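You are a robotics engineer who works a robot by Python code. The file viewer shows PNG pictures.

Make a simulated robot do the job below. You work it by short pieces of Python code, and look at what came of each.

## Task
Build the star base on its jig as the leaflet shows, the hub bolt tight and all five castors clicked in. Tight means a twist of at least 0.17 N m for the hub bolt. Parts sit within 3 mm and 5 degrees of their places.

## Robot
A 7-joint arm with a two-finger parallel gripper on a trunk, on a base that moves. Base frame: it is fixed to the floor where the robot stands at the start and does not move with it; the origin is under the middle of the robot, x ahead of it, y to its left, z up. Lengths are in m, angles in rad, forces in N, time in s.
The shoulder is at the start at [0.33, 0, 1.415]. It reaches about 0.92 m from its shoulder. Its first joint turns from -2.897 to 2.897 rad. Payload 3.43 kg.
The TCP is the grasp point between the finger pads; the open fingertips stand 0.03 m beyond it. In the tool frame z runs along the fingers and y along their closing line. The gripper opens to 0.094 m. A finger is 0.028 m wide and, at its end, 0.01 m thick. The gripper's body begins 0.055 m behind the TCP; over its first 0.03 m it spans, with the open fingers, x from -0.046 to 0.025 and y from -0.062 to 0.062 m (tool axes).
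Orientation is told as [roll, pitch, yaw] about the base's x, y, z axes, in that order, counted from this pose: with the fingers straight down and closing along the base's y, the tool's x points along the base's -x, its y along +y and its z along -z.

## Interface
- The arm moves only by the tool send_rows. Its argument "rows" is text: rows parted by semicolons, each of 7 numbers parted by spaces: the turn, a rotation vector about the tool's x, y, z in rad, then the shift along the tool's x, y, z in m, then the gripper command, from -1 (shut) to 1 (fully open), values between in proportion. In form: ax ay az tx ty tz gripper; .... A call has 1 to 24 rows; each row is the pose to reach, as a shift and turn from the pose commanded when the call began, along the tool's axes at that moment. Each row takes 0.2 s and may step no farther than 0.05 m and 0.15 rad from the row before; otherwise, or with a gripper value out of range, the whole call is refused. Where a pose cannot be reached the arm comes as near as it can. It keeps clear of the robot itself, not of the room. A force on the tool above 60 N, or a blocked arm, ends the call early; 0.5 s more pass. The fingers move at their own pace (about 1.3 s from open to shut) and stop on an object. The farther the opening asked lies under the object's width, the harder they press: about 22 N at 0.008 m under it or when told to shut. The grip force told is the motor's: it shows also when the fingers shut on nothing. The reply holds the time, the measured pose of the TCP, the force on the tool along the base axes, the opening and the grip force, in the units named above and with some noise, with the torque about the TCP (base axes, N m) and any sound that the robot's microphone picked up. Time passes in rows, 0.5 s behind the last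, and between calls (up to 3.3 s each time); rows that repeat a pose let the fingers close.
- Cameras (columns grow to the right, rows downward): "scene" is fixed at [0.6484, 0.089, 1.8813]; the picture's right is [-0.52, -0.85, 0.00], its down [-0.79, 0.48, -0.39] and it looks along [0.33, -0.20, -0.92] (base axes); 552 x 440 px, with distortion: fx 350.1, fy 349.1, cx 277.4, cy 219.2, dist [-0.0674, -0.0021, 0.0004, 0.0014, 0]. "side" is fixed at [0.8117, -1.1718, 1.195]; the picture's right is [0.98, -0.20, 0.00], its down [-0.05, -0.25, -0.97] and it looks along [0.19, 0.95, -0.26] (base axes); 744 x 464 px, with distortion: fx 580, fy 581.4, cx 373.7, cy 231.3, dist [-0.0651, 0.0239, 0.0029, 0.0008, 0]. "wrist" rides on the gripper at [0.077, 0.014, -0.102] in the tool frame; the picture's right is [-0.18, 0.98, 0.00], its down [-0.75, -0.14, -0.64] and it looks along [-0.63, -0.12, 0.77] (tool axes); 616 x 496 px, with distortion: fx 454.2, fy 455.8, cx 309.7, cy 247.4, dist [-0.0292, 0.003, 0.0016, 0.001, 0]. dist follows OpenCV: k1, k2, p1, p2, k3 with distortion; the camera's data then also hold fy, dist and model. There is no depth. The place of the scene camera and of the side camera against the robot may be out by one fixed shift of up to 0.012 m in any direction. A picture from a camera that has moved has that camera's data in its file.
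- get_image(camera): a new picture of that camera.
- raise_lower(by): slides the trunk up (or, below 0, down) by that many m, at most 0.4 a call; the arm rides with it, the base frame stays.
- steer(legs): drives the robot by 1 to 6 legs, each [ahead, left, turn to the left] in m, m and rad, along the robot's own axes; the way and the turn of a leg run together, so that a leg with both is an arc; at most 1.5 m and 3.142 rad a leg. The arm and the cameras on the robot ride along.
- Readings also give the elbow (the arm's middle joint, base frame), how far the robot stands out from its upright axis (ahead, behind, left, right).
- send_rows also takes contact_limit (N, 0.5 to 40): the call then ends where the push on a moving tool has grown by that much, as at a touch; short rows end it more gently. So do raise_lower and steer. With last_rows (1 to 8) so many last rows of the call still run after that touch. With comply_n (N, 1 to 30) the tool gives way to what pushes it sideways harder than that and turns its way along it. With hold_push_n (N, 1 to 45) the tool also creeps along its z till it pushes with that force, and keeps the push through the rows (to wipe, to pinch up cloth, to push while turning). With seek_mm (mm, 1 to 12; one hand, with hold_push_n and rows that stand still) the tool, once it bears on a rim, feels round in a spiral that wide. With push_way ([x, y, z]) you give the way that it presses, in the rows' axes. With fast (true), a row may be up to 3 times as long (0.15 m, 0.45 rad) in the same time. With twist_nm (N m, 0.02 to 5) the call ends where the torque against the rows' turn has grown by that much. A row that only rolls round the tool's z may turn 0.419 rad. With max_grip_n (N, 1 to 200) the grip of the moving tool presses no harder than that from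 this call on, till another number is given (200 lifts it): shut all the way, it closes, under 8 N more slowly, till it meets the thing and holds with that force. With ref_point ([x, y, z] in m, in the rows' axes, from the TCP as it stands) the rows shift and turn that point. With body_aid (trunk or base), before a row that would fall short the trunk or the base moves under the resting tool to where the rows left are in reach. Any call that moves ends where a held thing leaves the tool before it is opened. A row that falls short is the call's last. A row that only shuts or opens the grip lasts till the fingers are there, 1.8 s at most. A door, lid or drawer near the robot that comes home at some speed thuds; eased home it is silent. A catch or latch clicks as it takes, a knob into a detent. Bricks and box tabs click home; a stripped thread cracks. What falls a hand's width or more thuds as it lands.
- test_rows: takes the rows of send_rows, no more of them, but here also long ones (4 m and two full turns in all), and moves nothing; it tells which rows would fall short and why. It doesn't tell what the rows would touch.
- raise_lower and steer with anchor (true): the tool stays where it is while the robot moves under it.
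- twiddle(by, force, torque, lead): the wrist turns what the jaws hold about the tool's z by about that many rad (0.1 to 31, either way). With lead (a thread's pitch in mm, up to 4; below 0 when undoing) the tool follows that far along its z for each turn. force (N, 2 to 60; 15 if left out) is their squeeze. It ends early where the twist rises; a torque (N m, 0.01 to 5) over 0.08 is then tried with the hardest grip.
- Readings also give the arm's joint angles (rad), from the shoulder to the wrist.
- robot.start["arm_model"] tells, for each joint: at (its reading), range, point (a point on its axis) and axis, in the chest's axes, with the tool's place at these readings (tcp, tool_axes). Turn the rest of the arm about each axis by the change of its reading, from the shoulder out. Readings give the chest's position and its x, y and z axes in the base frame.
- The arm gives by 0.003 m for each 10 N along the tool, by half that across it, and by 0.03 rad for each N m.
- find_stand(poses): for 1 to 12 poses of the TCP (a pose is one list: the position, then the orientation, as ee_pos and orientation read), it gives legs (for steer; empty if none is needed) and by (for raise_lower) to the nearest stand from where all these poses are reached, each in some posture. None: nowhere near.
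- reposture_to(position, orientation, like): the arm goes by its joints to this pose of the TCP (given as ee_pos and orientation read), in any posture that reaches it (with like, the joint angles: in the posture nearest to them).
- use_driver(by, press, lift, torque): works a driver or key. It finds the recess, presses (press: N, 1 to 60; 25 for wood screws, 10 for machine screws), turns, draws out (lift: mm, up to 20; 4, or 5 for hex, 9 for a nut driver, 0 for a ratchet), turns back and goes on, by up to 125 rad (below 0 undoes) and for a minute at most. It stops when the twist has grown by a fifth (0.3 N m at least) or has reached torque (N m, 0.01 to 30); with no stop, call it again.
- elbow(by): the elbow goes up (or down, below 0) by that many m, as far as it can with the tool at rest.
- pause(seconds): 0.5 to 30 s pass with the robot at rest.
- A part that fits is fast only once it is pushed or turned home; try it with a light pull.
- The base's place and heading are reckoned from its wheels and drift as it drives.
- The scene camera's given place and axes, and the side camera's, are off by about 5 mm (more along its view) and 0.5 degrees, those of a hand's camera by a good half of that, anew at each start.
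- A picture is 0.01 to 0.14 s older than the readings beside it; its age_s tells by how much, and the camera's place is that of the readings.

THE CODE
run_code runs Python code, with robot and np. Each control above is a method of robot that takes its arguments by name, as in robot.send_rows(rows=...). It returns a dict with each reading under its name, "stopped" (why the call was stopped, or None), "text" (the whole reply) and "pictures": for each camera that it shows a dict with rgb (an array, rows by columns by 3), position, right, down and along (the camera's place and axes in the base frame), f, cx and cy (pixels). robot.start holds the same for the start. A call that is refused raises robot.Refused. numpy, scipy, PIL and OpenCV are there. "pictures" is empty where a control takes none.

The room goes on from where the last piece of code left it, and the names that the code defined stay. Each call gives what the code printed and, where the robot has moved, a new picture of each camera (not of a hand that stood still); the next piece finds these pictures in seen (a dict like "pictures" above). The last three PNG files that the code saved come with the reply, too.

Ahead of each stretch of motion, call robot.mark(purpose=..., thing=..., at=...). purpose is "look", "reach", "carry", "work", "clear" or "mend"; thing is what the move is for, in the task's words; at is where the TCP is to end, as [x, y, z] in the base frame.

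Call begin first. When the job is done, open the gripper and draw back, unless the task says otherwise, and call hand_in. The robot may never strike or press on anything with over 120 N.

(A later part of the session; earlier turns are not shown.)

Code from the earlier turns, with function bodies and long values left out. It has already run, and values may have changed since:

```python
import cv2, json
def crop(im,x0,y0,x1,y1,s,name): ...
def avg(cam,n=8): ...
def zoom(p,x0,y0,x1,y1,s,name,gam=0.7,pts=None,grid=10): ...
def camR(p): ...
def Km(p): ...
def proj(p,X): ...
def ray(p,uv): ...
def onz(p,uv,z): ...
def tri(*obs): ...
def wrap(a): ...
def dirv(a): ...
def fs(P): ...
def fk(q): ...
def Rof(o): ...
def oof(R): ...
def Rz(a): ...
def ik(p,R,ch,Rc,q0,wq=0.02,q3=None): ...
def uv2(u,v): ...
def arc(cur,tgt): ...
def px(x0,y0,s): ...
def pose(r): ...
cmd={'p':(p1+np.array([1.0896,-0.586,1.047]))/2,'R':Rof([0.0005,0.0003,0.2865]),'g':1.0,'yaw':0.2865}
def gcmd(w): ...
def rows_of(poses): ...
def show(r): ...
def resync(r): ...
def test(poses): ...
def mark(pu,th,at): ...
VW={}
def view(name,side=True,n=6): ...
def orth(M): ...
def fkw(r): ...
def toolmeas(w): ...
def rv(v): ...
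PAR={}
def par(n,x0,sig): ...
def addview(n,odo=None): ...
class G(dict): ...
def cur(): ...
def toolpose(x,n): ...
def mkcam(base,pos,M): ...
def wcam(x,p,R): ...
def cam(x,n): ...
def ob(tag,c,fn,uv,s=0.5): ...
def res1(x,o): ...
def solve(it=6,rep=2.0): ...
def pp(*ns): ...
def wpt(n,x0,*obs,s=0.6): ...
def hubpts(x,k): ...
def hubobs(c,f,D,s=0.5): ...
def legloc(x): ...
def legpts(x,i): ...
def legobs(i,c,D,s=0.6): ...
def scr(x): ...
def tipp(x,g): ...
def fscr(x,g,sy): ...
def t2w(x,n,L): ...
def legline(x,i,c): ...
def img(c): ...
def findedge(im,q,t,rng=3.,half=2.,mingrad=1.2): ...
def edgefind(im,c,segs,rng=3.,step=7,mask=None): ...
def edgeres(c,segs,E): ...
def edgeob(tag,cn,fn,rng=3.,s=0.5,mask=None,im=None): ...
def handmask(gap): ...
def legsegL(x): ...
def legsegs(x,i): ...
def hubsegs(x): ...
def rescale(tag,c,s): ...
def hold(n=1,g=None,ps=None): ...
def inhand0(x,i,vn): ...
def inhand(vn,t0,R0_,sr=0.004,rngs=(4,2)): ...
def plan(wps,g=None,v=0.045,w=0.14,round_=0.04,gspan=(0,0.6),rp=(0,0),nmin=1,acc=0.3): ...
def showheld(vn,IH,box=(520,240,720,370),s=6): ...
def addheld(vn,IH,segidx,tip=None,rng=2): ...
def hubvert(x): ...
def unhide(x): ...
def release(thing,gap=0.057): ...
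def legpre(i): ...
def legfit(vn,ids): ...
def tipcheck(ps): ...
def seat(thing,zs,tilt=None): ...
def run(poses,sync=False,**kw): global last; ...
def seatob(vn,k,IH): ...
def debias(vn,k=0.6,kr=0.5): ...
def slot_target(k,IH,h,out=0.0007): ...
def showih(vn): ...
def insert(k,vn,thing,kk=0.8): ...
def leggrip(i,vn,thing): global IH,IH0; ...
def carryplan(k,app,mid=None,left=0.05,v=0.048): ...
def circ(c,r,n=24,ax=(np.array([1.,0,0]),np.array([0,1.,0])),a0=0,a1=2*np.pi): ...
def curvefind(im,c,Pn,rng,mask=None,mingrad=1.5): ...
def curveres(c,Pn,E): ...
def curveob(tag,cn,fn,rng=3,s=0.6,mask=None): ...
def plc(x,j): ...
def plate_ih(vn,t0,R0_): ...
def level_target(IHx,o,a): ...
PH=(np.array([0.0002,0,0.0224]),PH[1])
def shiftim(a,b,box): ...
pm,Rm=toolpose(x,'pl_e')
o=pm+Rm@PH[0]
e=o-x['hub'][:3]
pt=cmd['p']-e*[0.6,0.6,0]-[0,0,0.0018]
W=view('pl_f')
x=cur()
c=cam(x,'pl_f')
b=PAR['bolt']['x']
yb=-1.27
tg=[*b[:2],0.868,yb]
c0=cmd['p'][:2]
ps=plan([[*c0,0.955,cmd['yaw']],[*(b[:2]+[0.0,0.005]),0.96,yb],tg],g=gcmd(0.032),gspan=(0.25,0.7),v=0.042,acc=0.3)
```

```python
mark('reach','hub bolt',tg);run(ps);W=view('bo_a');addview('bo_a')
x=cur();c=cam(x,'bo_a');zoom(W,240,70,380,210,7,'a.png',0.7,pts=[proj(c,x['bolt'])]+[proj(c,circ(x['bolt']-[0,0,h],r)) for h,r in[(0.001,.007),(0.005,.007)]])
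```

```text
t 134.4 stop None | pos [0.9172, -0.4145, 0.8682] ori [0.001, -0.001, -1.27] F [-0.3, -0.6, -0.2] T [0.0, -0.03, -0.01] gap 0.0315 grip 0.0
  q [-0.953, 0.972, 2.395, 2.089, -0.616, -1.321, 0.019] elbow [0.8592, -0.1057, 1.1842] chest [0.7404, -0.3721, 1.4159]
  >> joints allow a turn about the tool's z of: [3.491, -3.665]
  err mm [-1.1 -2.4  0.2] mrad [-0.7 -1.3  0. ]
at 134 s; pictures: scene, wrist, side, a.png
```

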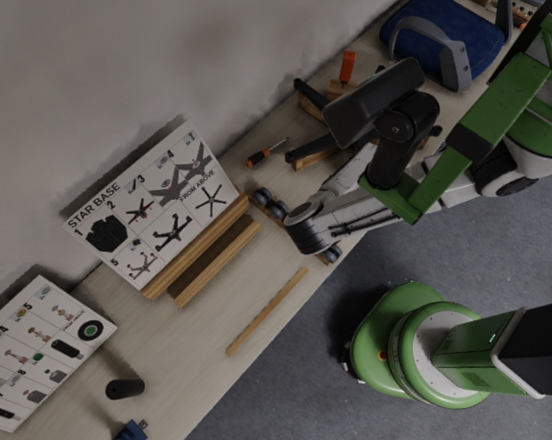

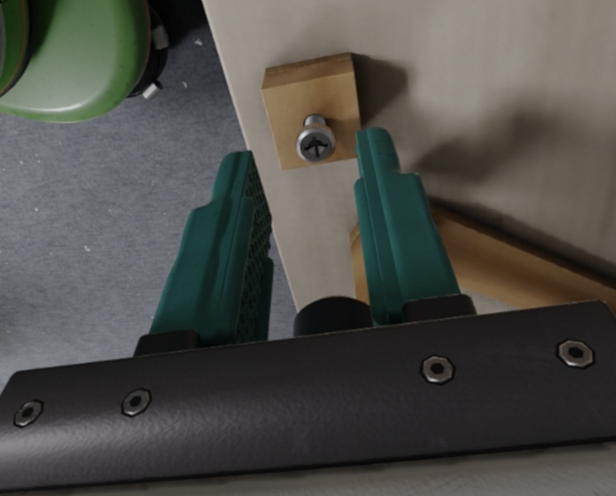

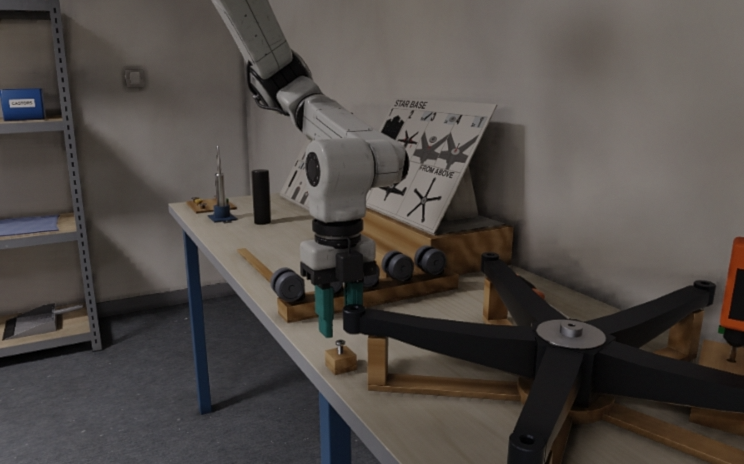

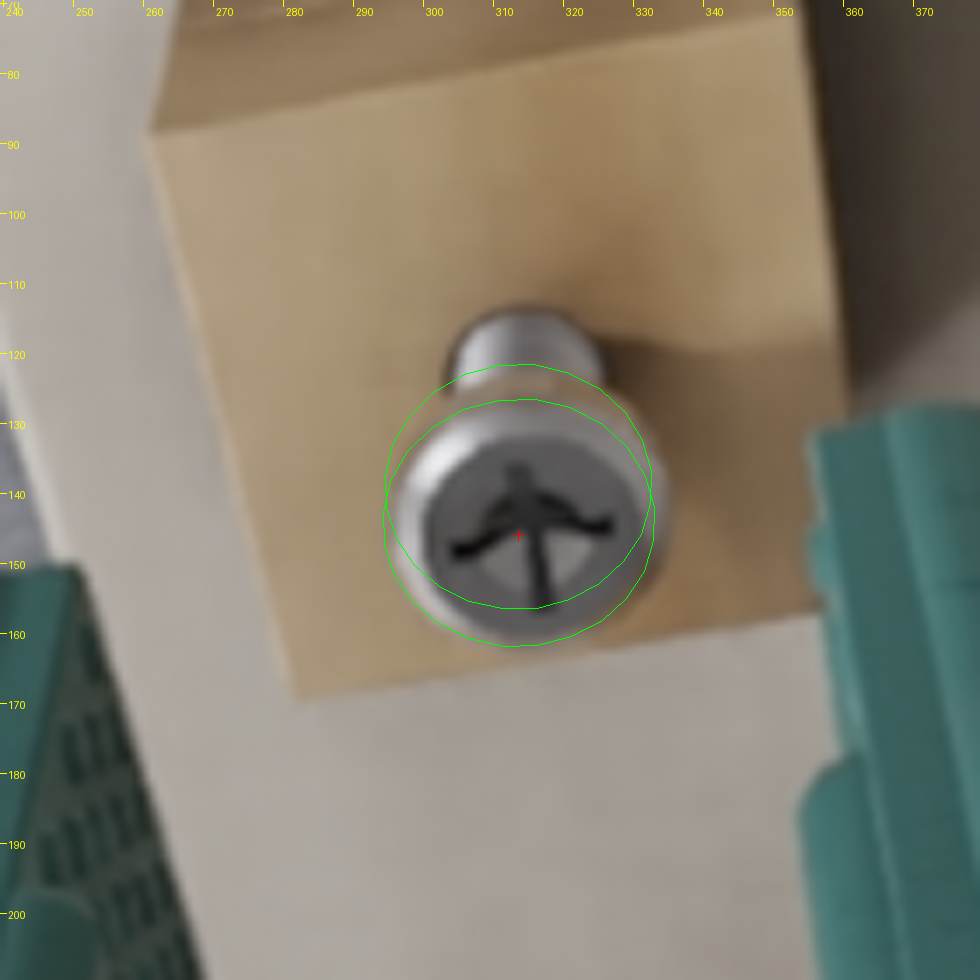

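```python
wpt('bolt',None,('bo_a',px(240,70,7)(533,537)),s=0.5);solve(3);pp('bolt','v_bo_a')
debias('bo_a',0.75,0.5);b=PAR['bolt']['x'];tg=[*b[:2],b[2]+0.0225,yb]
ps=plan([tg],v=0.012,acc=0.5);ps+=hold(1,-1,ps);mark('reach','hub bolt',tg);run(ps);W=view('bo_b');addview('bo_b')
x=cur();c=cam(x,'bo_b');zoom(W,240,110,380,250,7,'a.png',0.7,pts=[proj(c,x['bolt'])]+[proj(c,circ(x['bolt']-[0,0,h],r)) for h,r in[(0.0,.0056),(0.0055,.007)]])
pm,Rm=toolpose(x,'bo_b');print(Rm.T@(x['bolt']-pm))
```

```text
bolt [ 918.7 -412.   820.9] +- [0.4 0.6 0.9]
v_bo_a [-0.2  0.  -0.   0.   0.1  0. ] +- [0.3 0.4 0.4 1.  1.  1. ]
t 136.1 stop None | pos [0.9172, -0.4118, 0.8442] ori [-0.001, 0.001, -1.27] F [-0.9, -0.7, -0.3] T [0.01, 0.0, 0.02] gap 0.0134 grip 21.9
  q [-0.951, 0.953, 2.421, 2.014, -0.599, -1.262, 0.038] elbow [0.8557, -0.1142, 1.178] chest [0.7404, -0.3721, 1.4159]
  >> joints allow a turn about the tool's z of: [3.491, -3.665]
  err mm [-1.5  0.2  0.8] mrad [0.7 1.3 0. ]
[-0.0008  0.0006  0.0227]
at 136 s; pictures: scene, wrist, side, a.png
```

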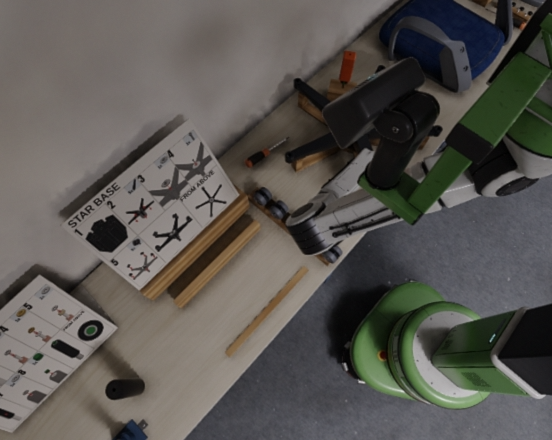

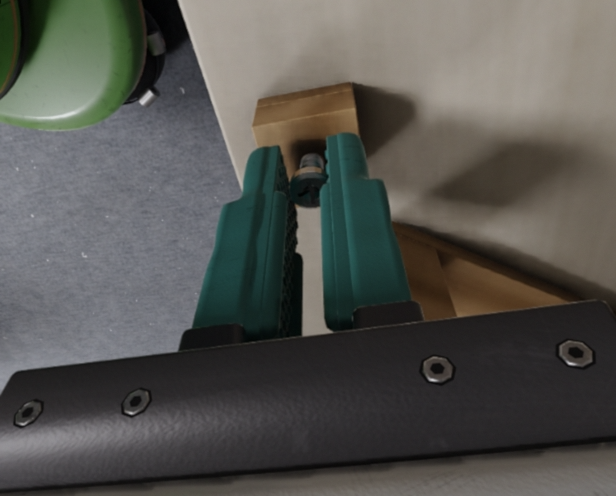

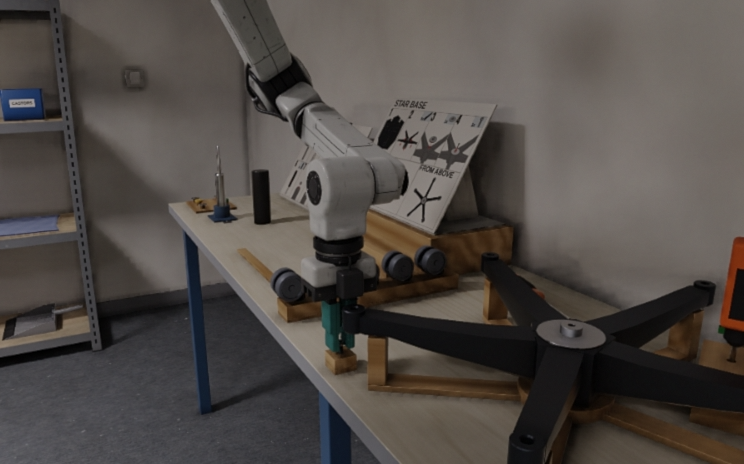

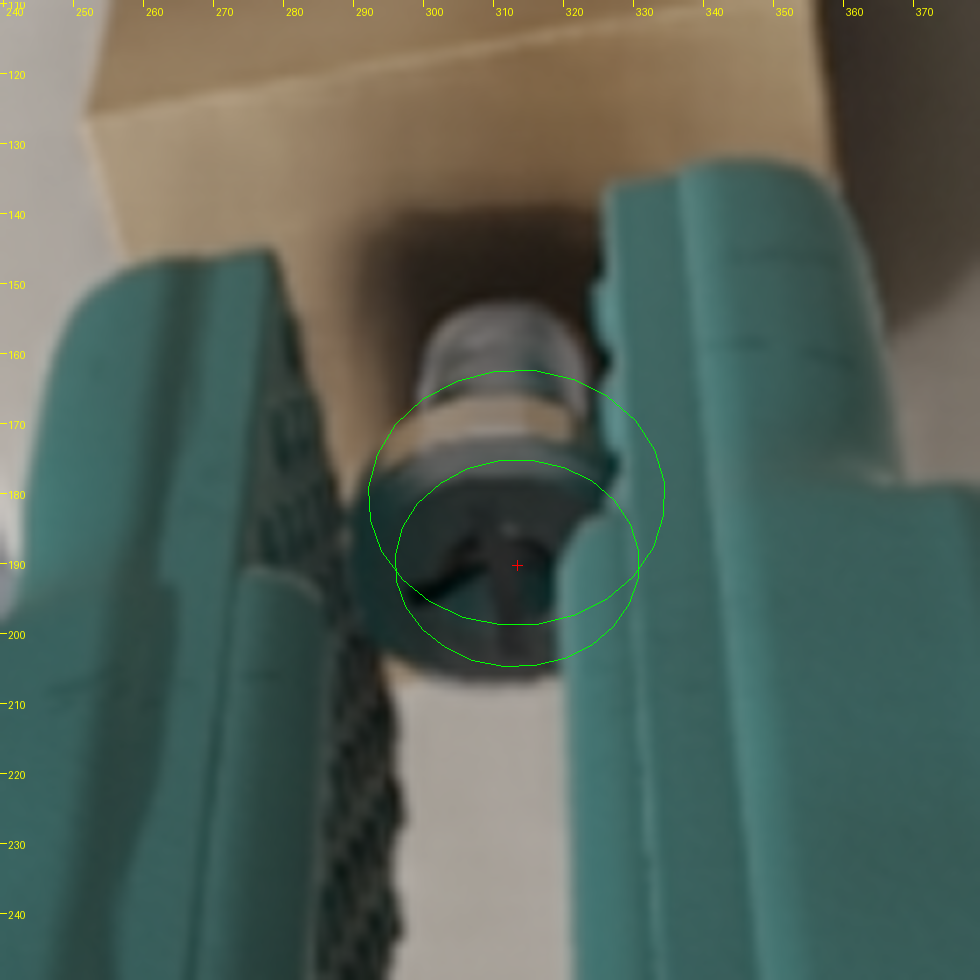

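```python
debias('bo_b',0.3,0.3);H=PAR['hub']['x'];c0=cmd['p'][:2];yh=-0.6
tg=[*(H[:2]-0.0012*dirv(yh)),0.951,yh]
ps=plan([[*c0,0.965,yb],[*(c0+0.2*(H[:2]-c0)),0.985,yb+0.1],[*tg[:2],0.98,yh],tg],v=0.04,acc=0.22);test(ps)
mark('carry','hub bolt',tg);run(ps);W=view('bo_c');addview('bo_c')
x=cur();c=cam(x,'bo_c');pm,Rm=toolpose(x,'bo_c');ax=np.array([[-0.0012,0,z] for z in(0.0227,0.059)])@Rm.T+pm
zoom(W,240,90,380,230,7,'a.png',0.7,pts=[proj(c,ax)]+[proj(c,circ(x['hub'][:3]+[0,0,h],r,48)) for h,r in[(.0137,.0138),(.0137,.0048)]]+[proj(c,circ(ax[1],.004))])
c=cam(x,'side');zoom(W['side'],545,275,605,345,14,'b.png',0.7,pts=[proj(c,ax)]+[proj(c,circ(x['hub'][:3]+[0,0,h],r,48)) for h,r in[(.0137,.0138),(.0137,.0048)]])
```

```text
15 rows: every row is in reach
t 139.6 stop None | pos [1.1999, -0.5484, 0.95] ori [-0.005, 0.002, -0.599] F [0.5, 0.9, 0.5] T [-0.03, -0.01, 0.02] gap 0.0133 grip 22.1
  q [-0.188, 0.871, 1.415, 1.384, -0.862, -1.569, -0.257] elbow [1.0101, -0.2742, 1.1792] chest [0.7405, -0.3723, 1.4158]
  >> joints allow a turn about the tool's z of: [3.491, -3.142]
  err mm [ 1.8  1.3 -1. ] mrad [-3.   4.5  1. ]
at 140 s; pictures: scene, wrist, side, a.png, b.png
```

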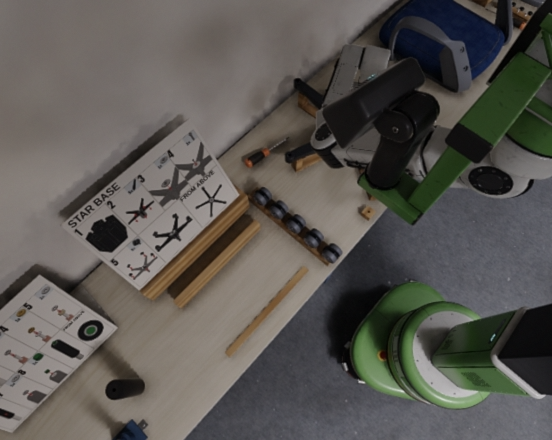

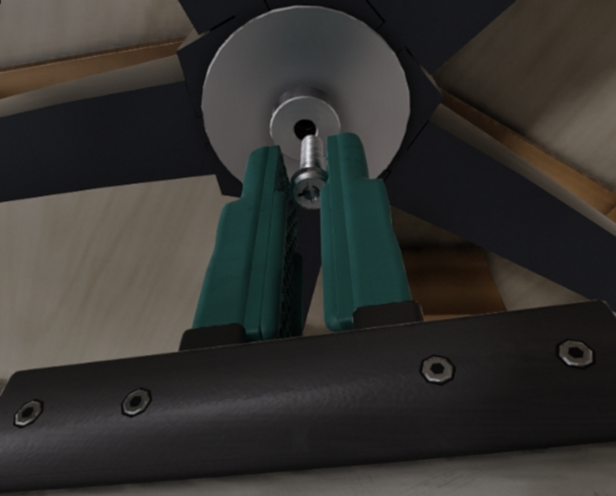

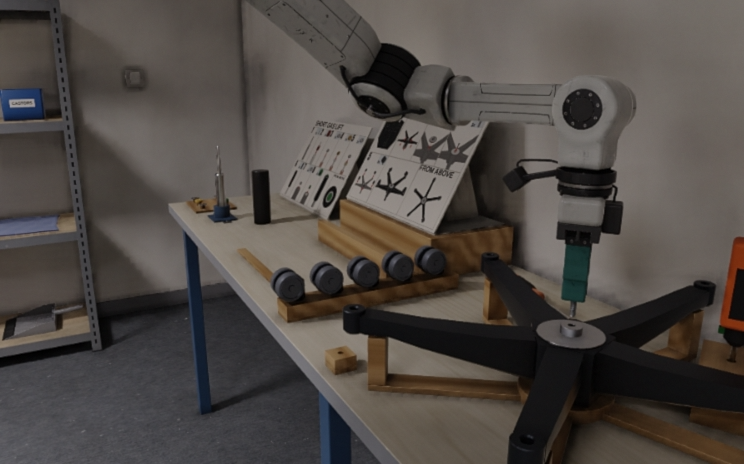

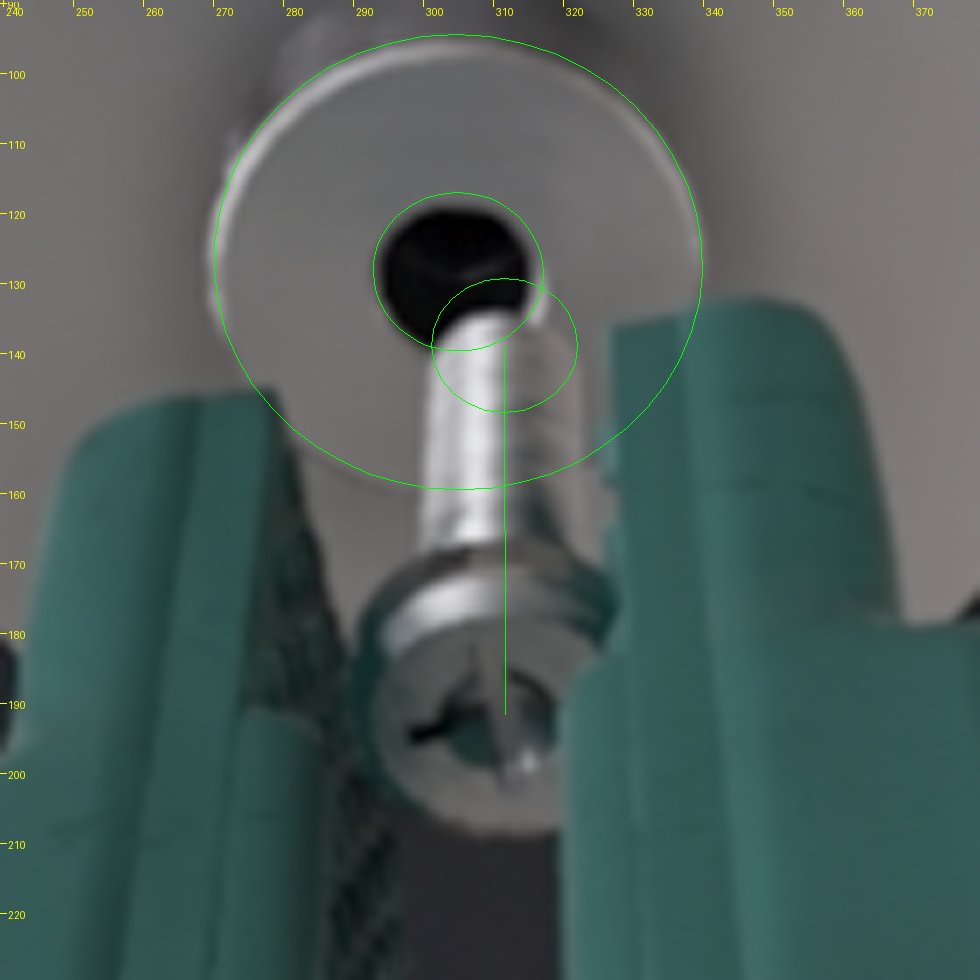

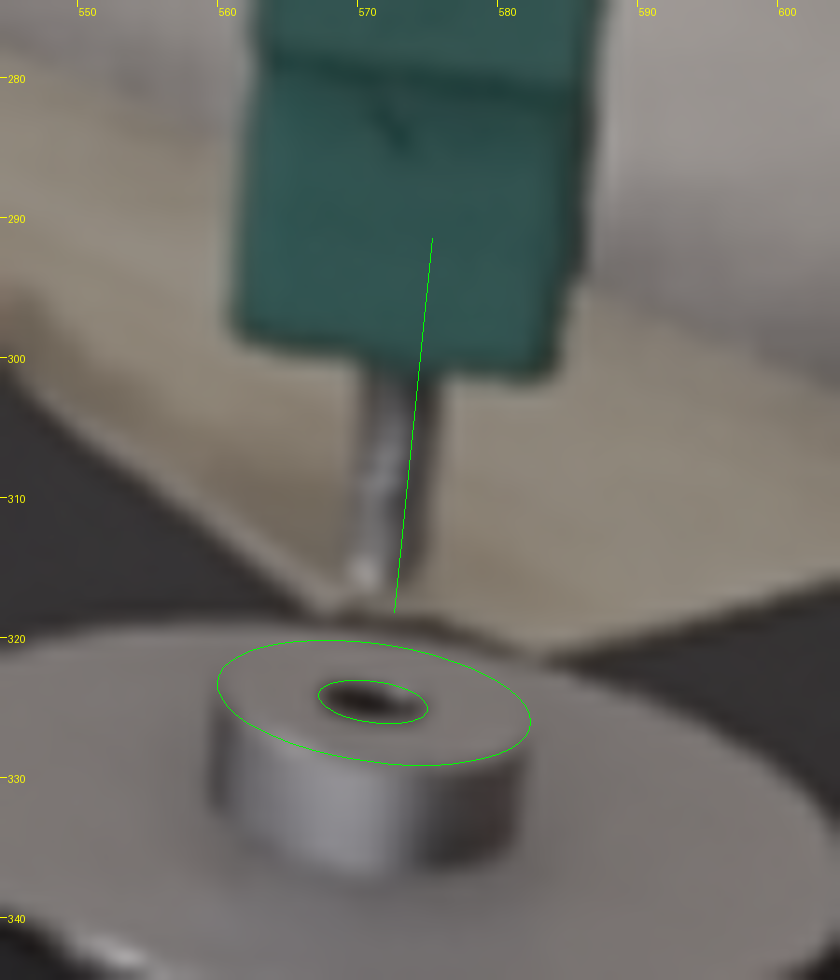

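```python
tip=pm+Rm@np.array([-0.0013,0,0.0565]);hole=onz(cam(x,'bo_c'),px(240,90,7)(455,279),x['hub'][2]+0.0137);print(tip,hole,x['hub'])
aim=(hole+x['hub'][:3])/2;e=(tip-aim)*[1,1,0];print(e)
pt=cmd['p']-0.85*e
ps=plan([[*pt[:2],0.947,yh],[*pt[:2],0.915,yh]],v=0.002,acc=0.7,round_=0,rp=(0.0015,-0.002))
mark('work','hub bolt into the hub',[*pt[:2],0.925]);run(ps,contact_limit=3.5);W=view('bo_d');addview('bo_d')
def showbolt(vn):
    W=VW[vn];x=cur();c=cam(x,vn)
    zoom(W,240,100,380,240,7,'a.png',0.7,pts=[proj(c,circ(x['hub'][:3]+[0,0,h],r,48)) for h,r in[(.0137,.0138)]])
    c=cam(x,'side');zoom(W['side'],540,280,610,350,13,'b.png',0.7,pts=[proj(c,x['hub'][:3]+[0,0,0.0137+h]) for h in(0,0.01,0.02)])
showbolt('bo_d')
```

```text
[ 1.2014 -0.5489  0.8938] [ 1.1992 -0.5507  0.8834] [ 1.1991 -0.5503  0.8697  0.304 ]
[0.0023 0.0017 0.    ]
t 143.9 stop None | pos [1.1984, -0.5497, 0.9148] ori [-0.005, -0.002, -0.598] F [1.7, -1.5, -0.6] T [-0.01, -0.05, 0.03] gap 0.0133 grip 21.6
  q [-0.176, 0.827, 1.428, 1.318, -0.822, -1.501, -0.229] elbow [1.0046, -0.2842, 1.1695] chest [0.7405, -0.3723, 1.4157]
  >> joints allow a turn about the tool's z of: [3.316, -3.142]
  err mm [ 2.2  1.4 -0.2] mrad [-6.8  3.2  2. ]
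at 144 s; pictures: scene, wrist, side, a.png, b.png
```

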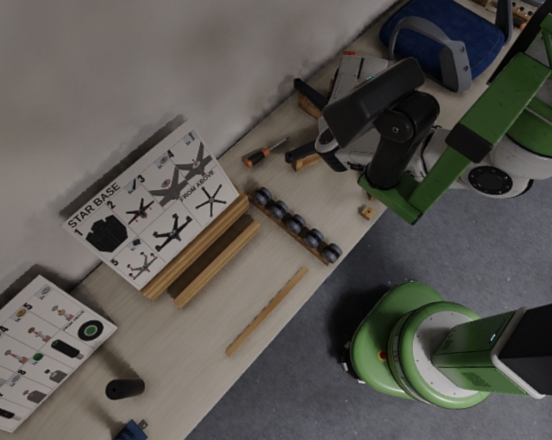

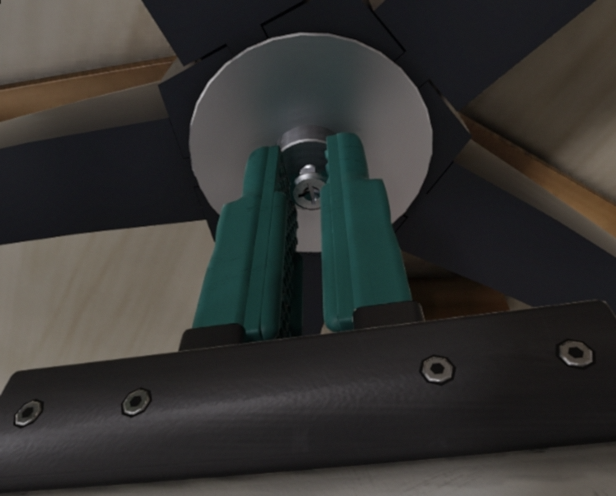

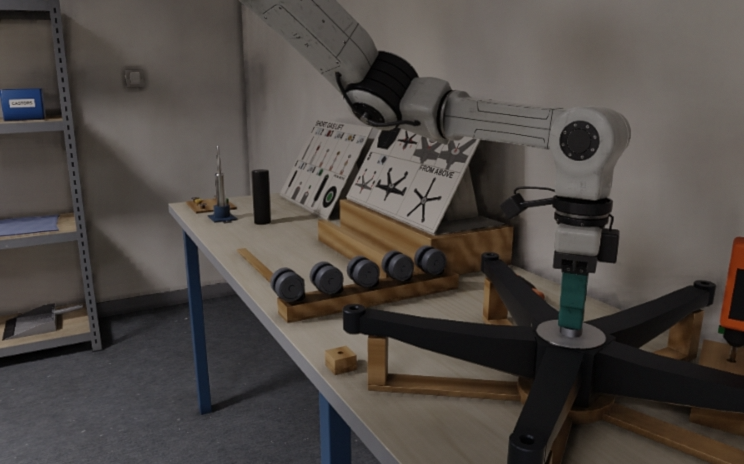

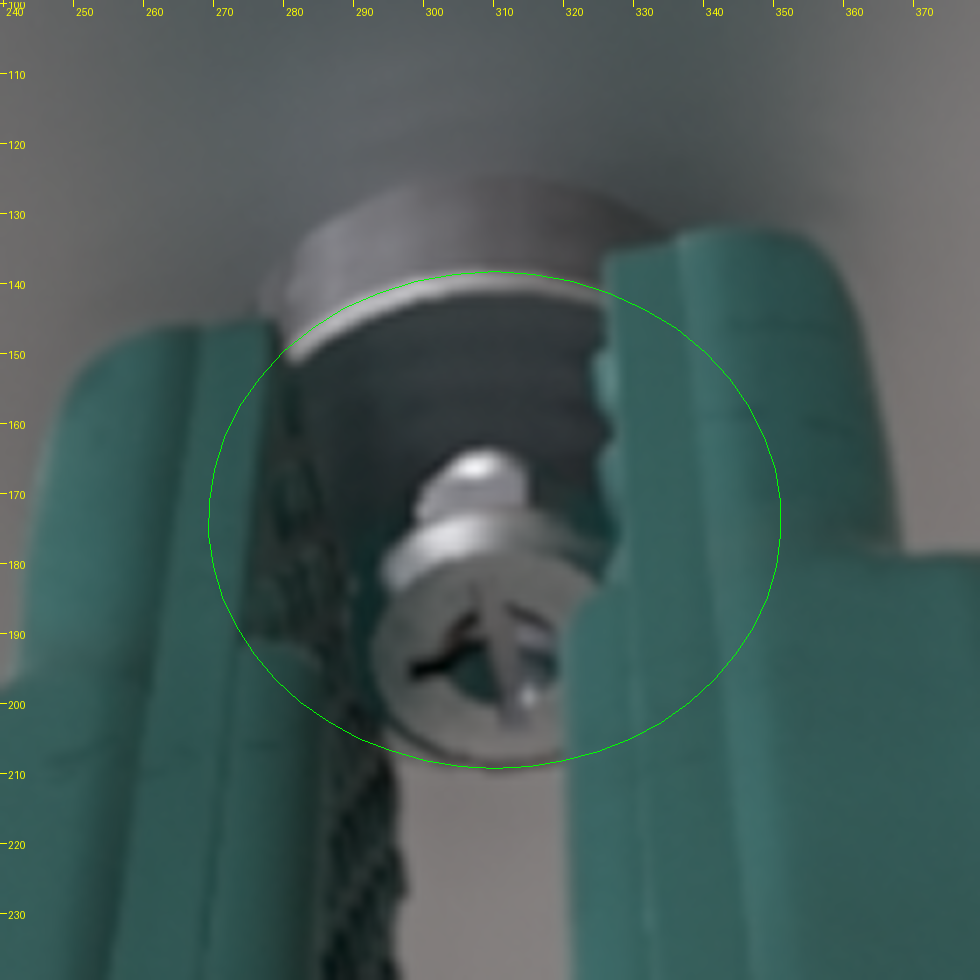

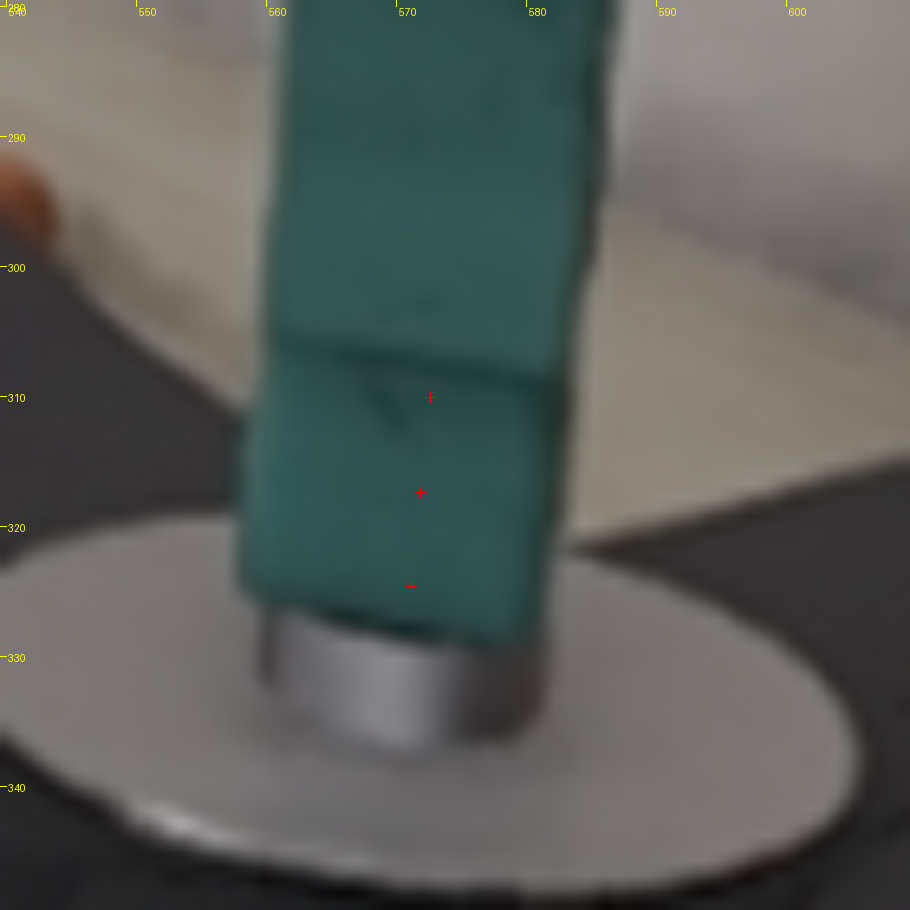

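```python
x=cur();pm,Rm=toolpose(x,'bo_d');e=(x['hub'][:3]-pm)*[1,1,0];print(pm,e)
pt=cmd['p']+np.array([*(0.0017*dirv(yh)),0]);R_=rv([0.003,-0.001,0])@cmd['R']
mark('work','hub bolt',pt);run([(cmd['p'],cmd['R'],gcmd(0.022),yh),(pt,R_,gcmd(0.022),yh)]);view('bo_e');addview('bo_e');showbolt('bo_e')
x=cur();pm,Rm=toolpose(x,'bo_e');print(pm,x['hub'])
```

```text
[ 1.1984 -0.5491  0.9158] [ 0.0007 -0.0012 -0.    ]
t 145.0 stop None | pos [1.1979, -0.5513, 0.915] ori [0.004, 0.001, -0.599] F [-0.6, 0.6, -0.3] T [0.0, 0.03, -0.03] gap 0.0224 grip 0.1
  q [-0.168, 0.829, 1.426, 1.312, -0.815, -1.501, -0.234] elbow [1.0057, -0.2844, 1.1718] chest [0.7405, -0.3723, 1.4158]
  >> joints allow a turn about the tool's z of: [3.316, -3.142]
  err mm [0.3 0.8 0. ] mrad [-0.6  1.6  1. ]
[ 1.1986 -0.5506  0.9147] [ 1.1991 -0.5503  0.8697  0.304 ]
at 145 s; pictures: scene, wrist, side, a.png, b.png
```

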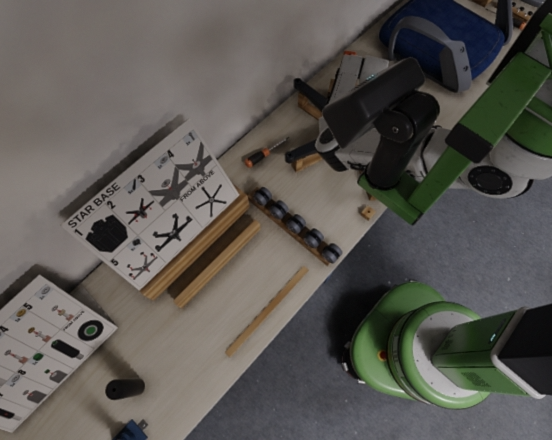

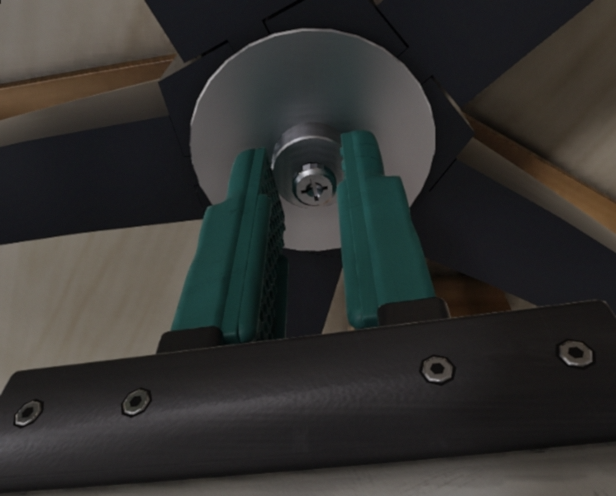

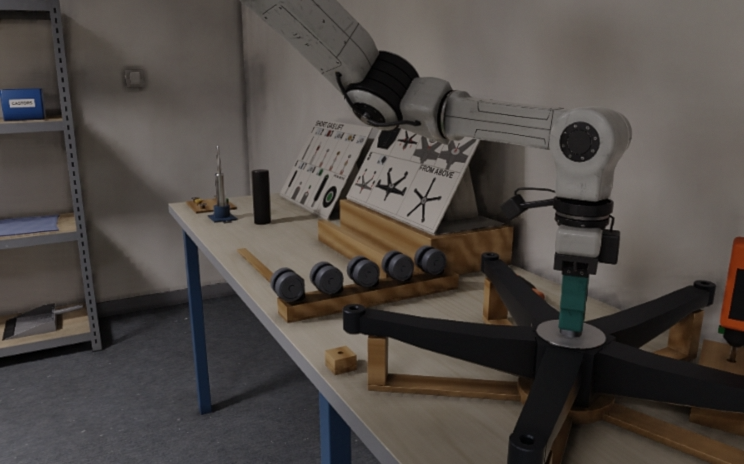

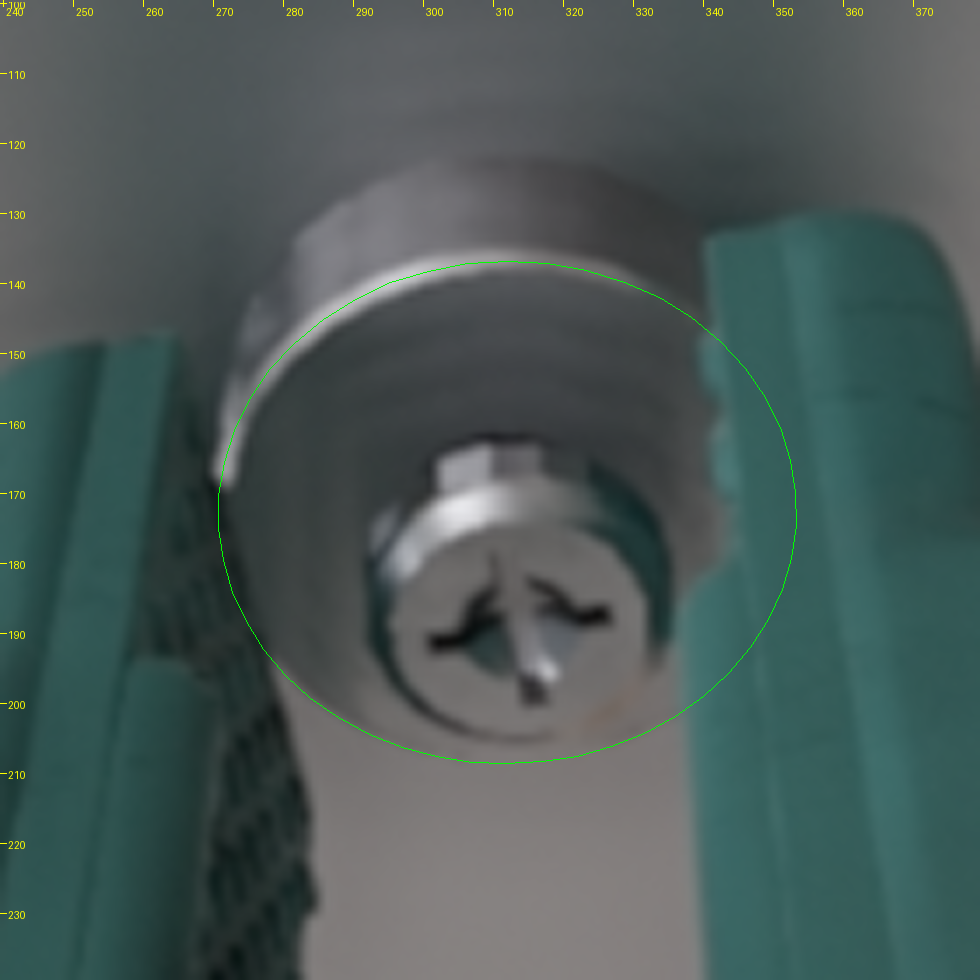

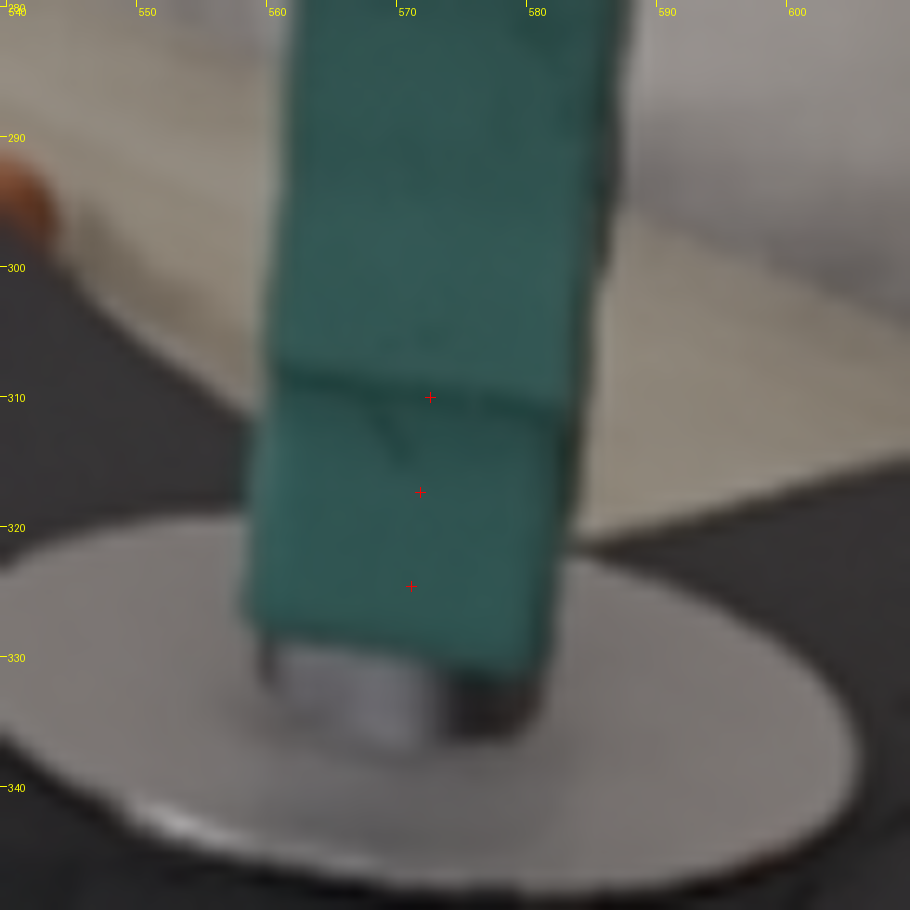

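```python
mark('work','hub bolt',pm)
last=robot.twiddle(by=6.3,force=15,torque=0.25,lead=0.4);show(last);view('bo_f');addview('bo_f');showbolt('bo_f')
```

```text
t 162.8 stop None | pos [1.1993, -0.5494, 0.9163] ori [0.003, 0.0, -0.622] F [0.2, 0.2, -0.2] T [0.03, -0.02, 0.01] gap 0.0229 grip 0.1
  q [-0.12, 0.623, 1.1, 1.358, -0.545, -1.656, -0.037] elbow [0.9646, -0.311, 1.1258] chest [0.7405, -0.3722, 1.4157]
  >> mean force: [-0.05, -0.08, 0.28]
  >> fingers rolled: 6.301
  >> strokes: 4
at 163 s; pictures: scene, wrist, side, a.png, b.png
```

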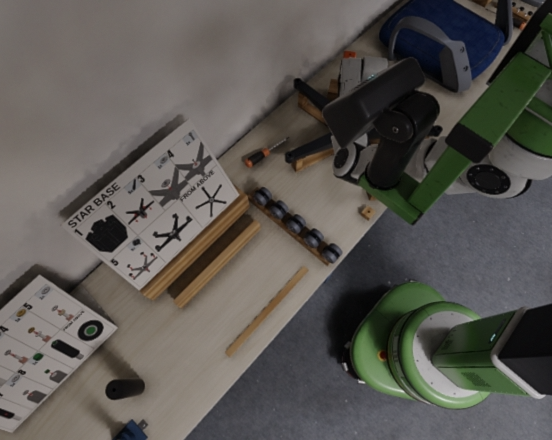

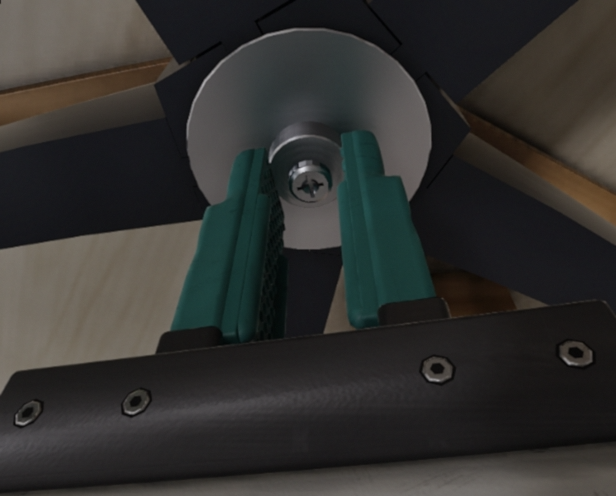

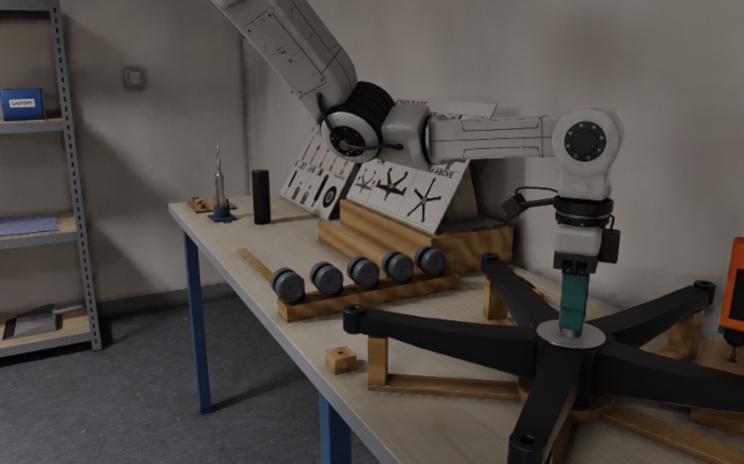

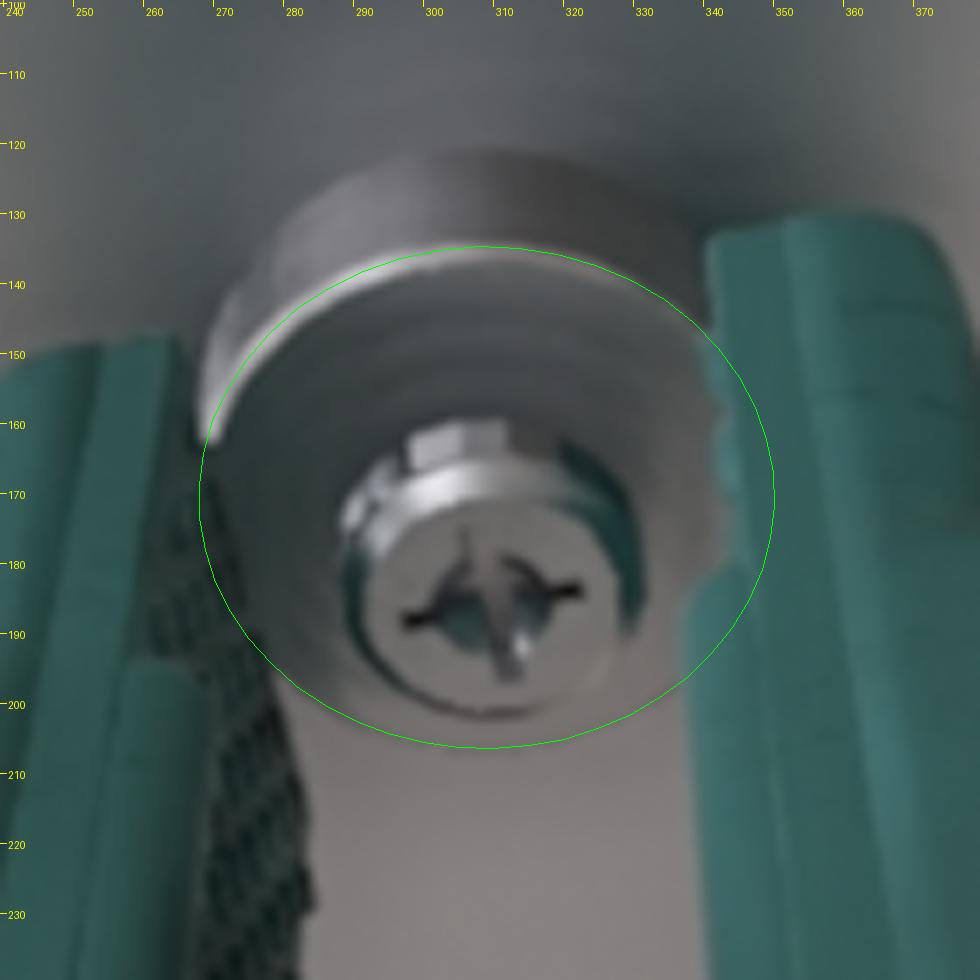

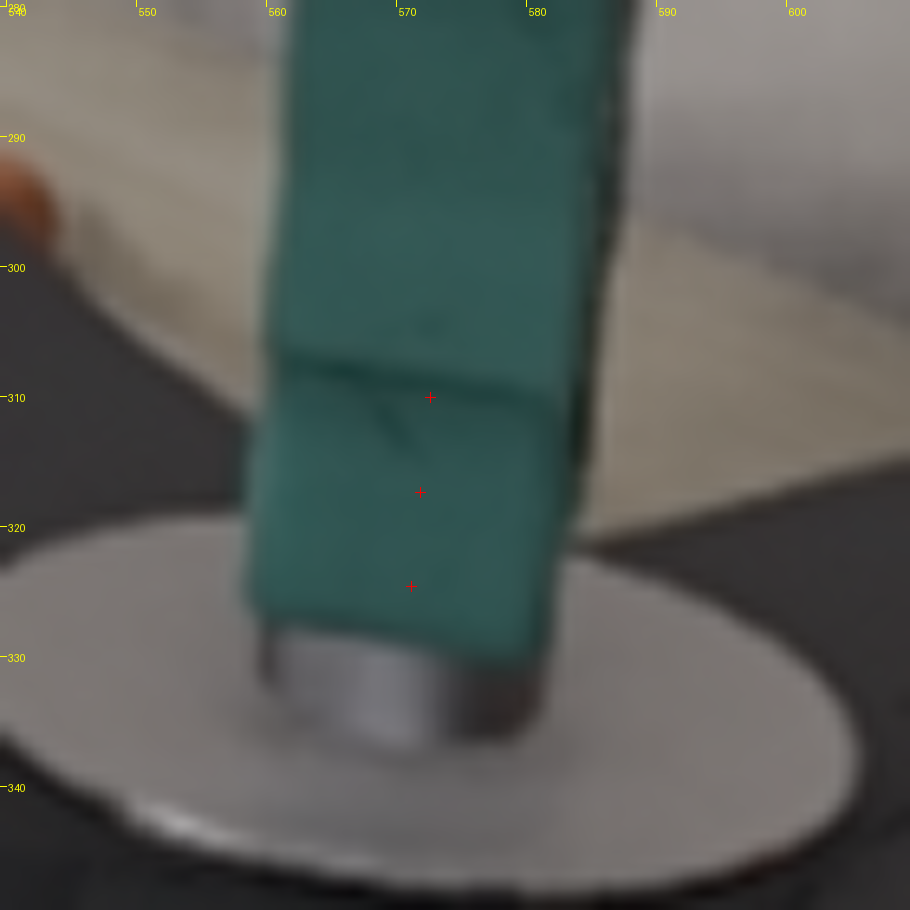

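```python
last=robot.twiddle(by=18,force=15,torque=0.25,lead=0.6);show(last);view('bo_g');addview('bo_g');showbolt('bo_g')
```

```text
t 219.9 stop None | pos [1.2002, -0.5501, 0.9169] ori [0.003, 0.002, -1.525] F [0.2, -0.3, 0.0] T [-0.02, 0.04, -0.03] gap 0.0224 grip 0.1
  q [0.023, 0.473, 0.756, 1.405, -0.321, -1.751, 1.033] elbow [0.9313, -0.3485, 1.0965] chest [0.7405, -0.3723, 1.4154]
  >> mean force: [-0.52, 0.28, -0.15]
  >> fingers rolled: 17.436
  >> strokes: 8
at 220 s; pictures: scene, wrist, side, a.png, b.png
```

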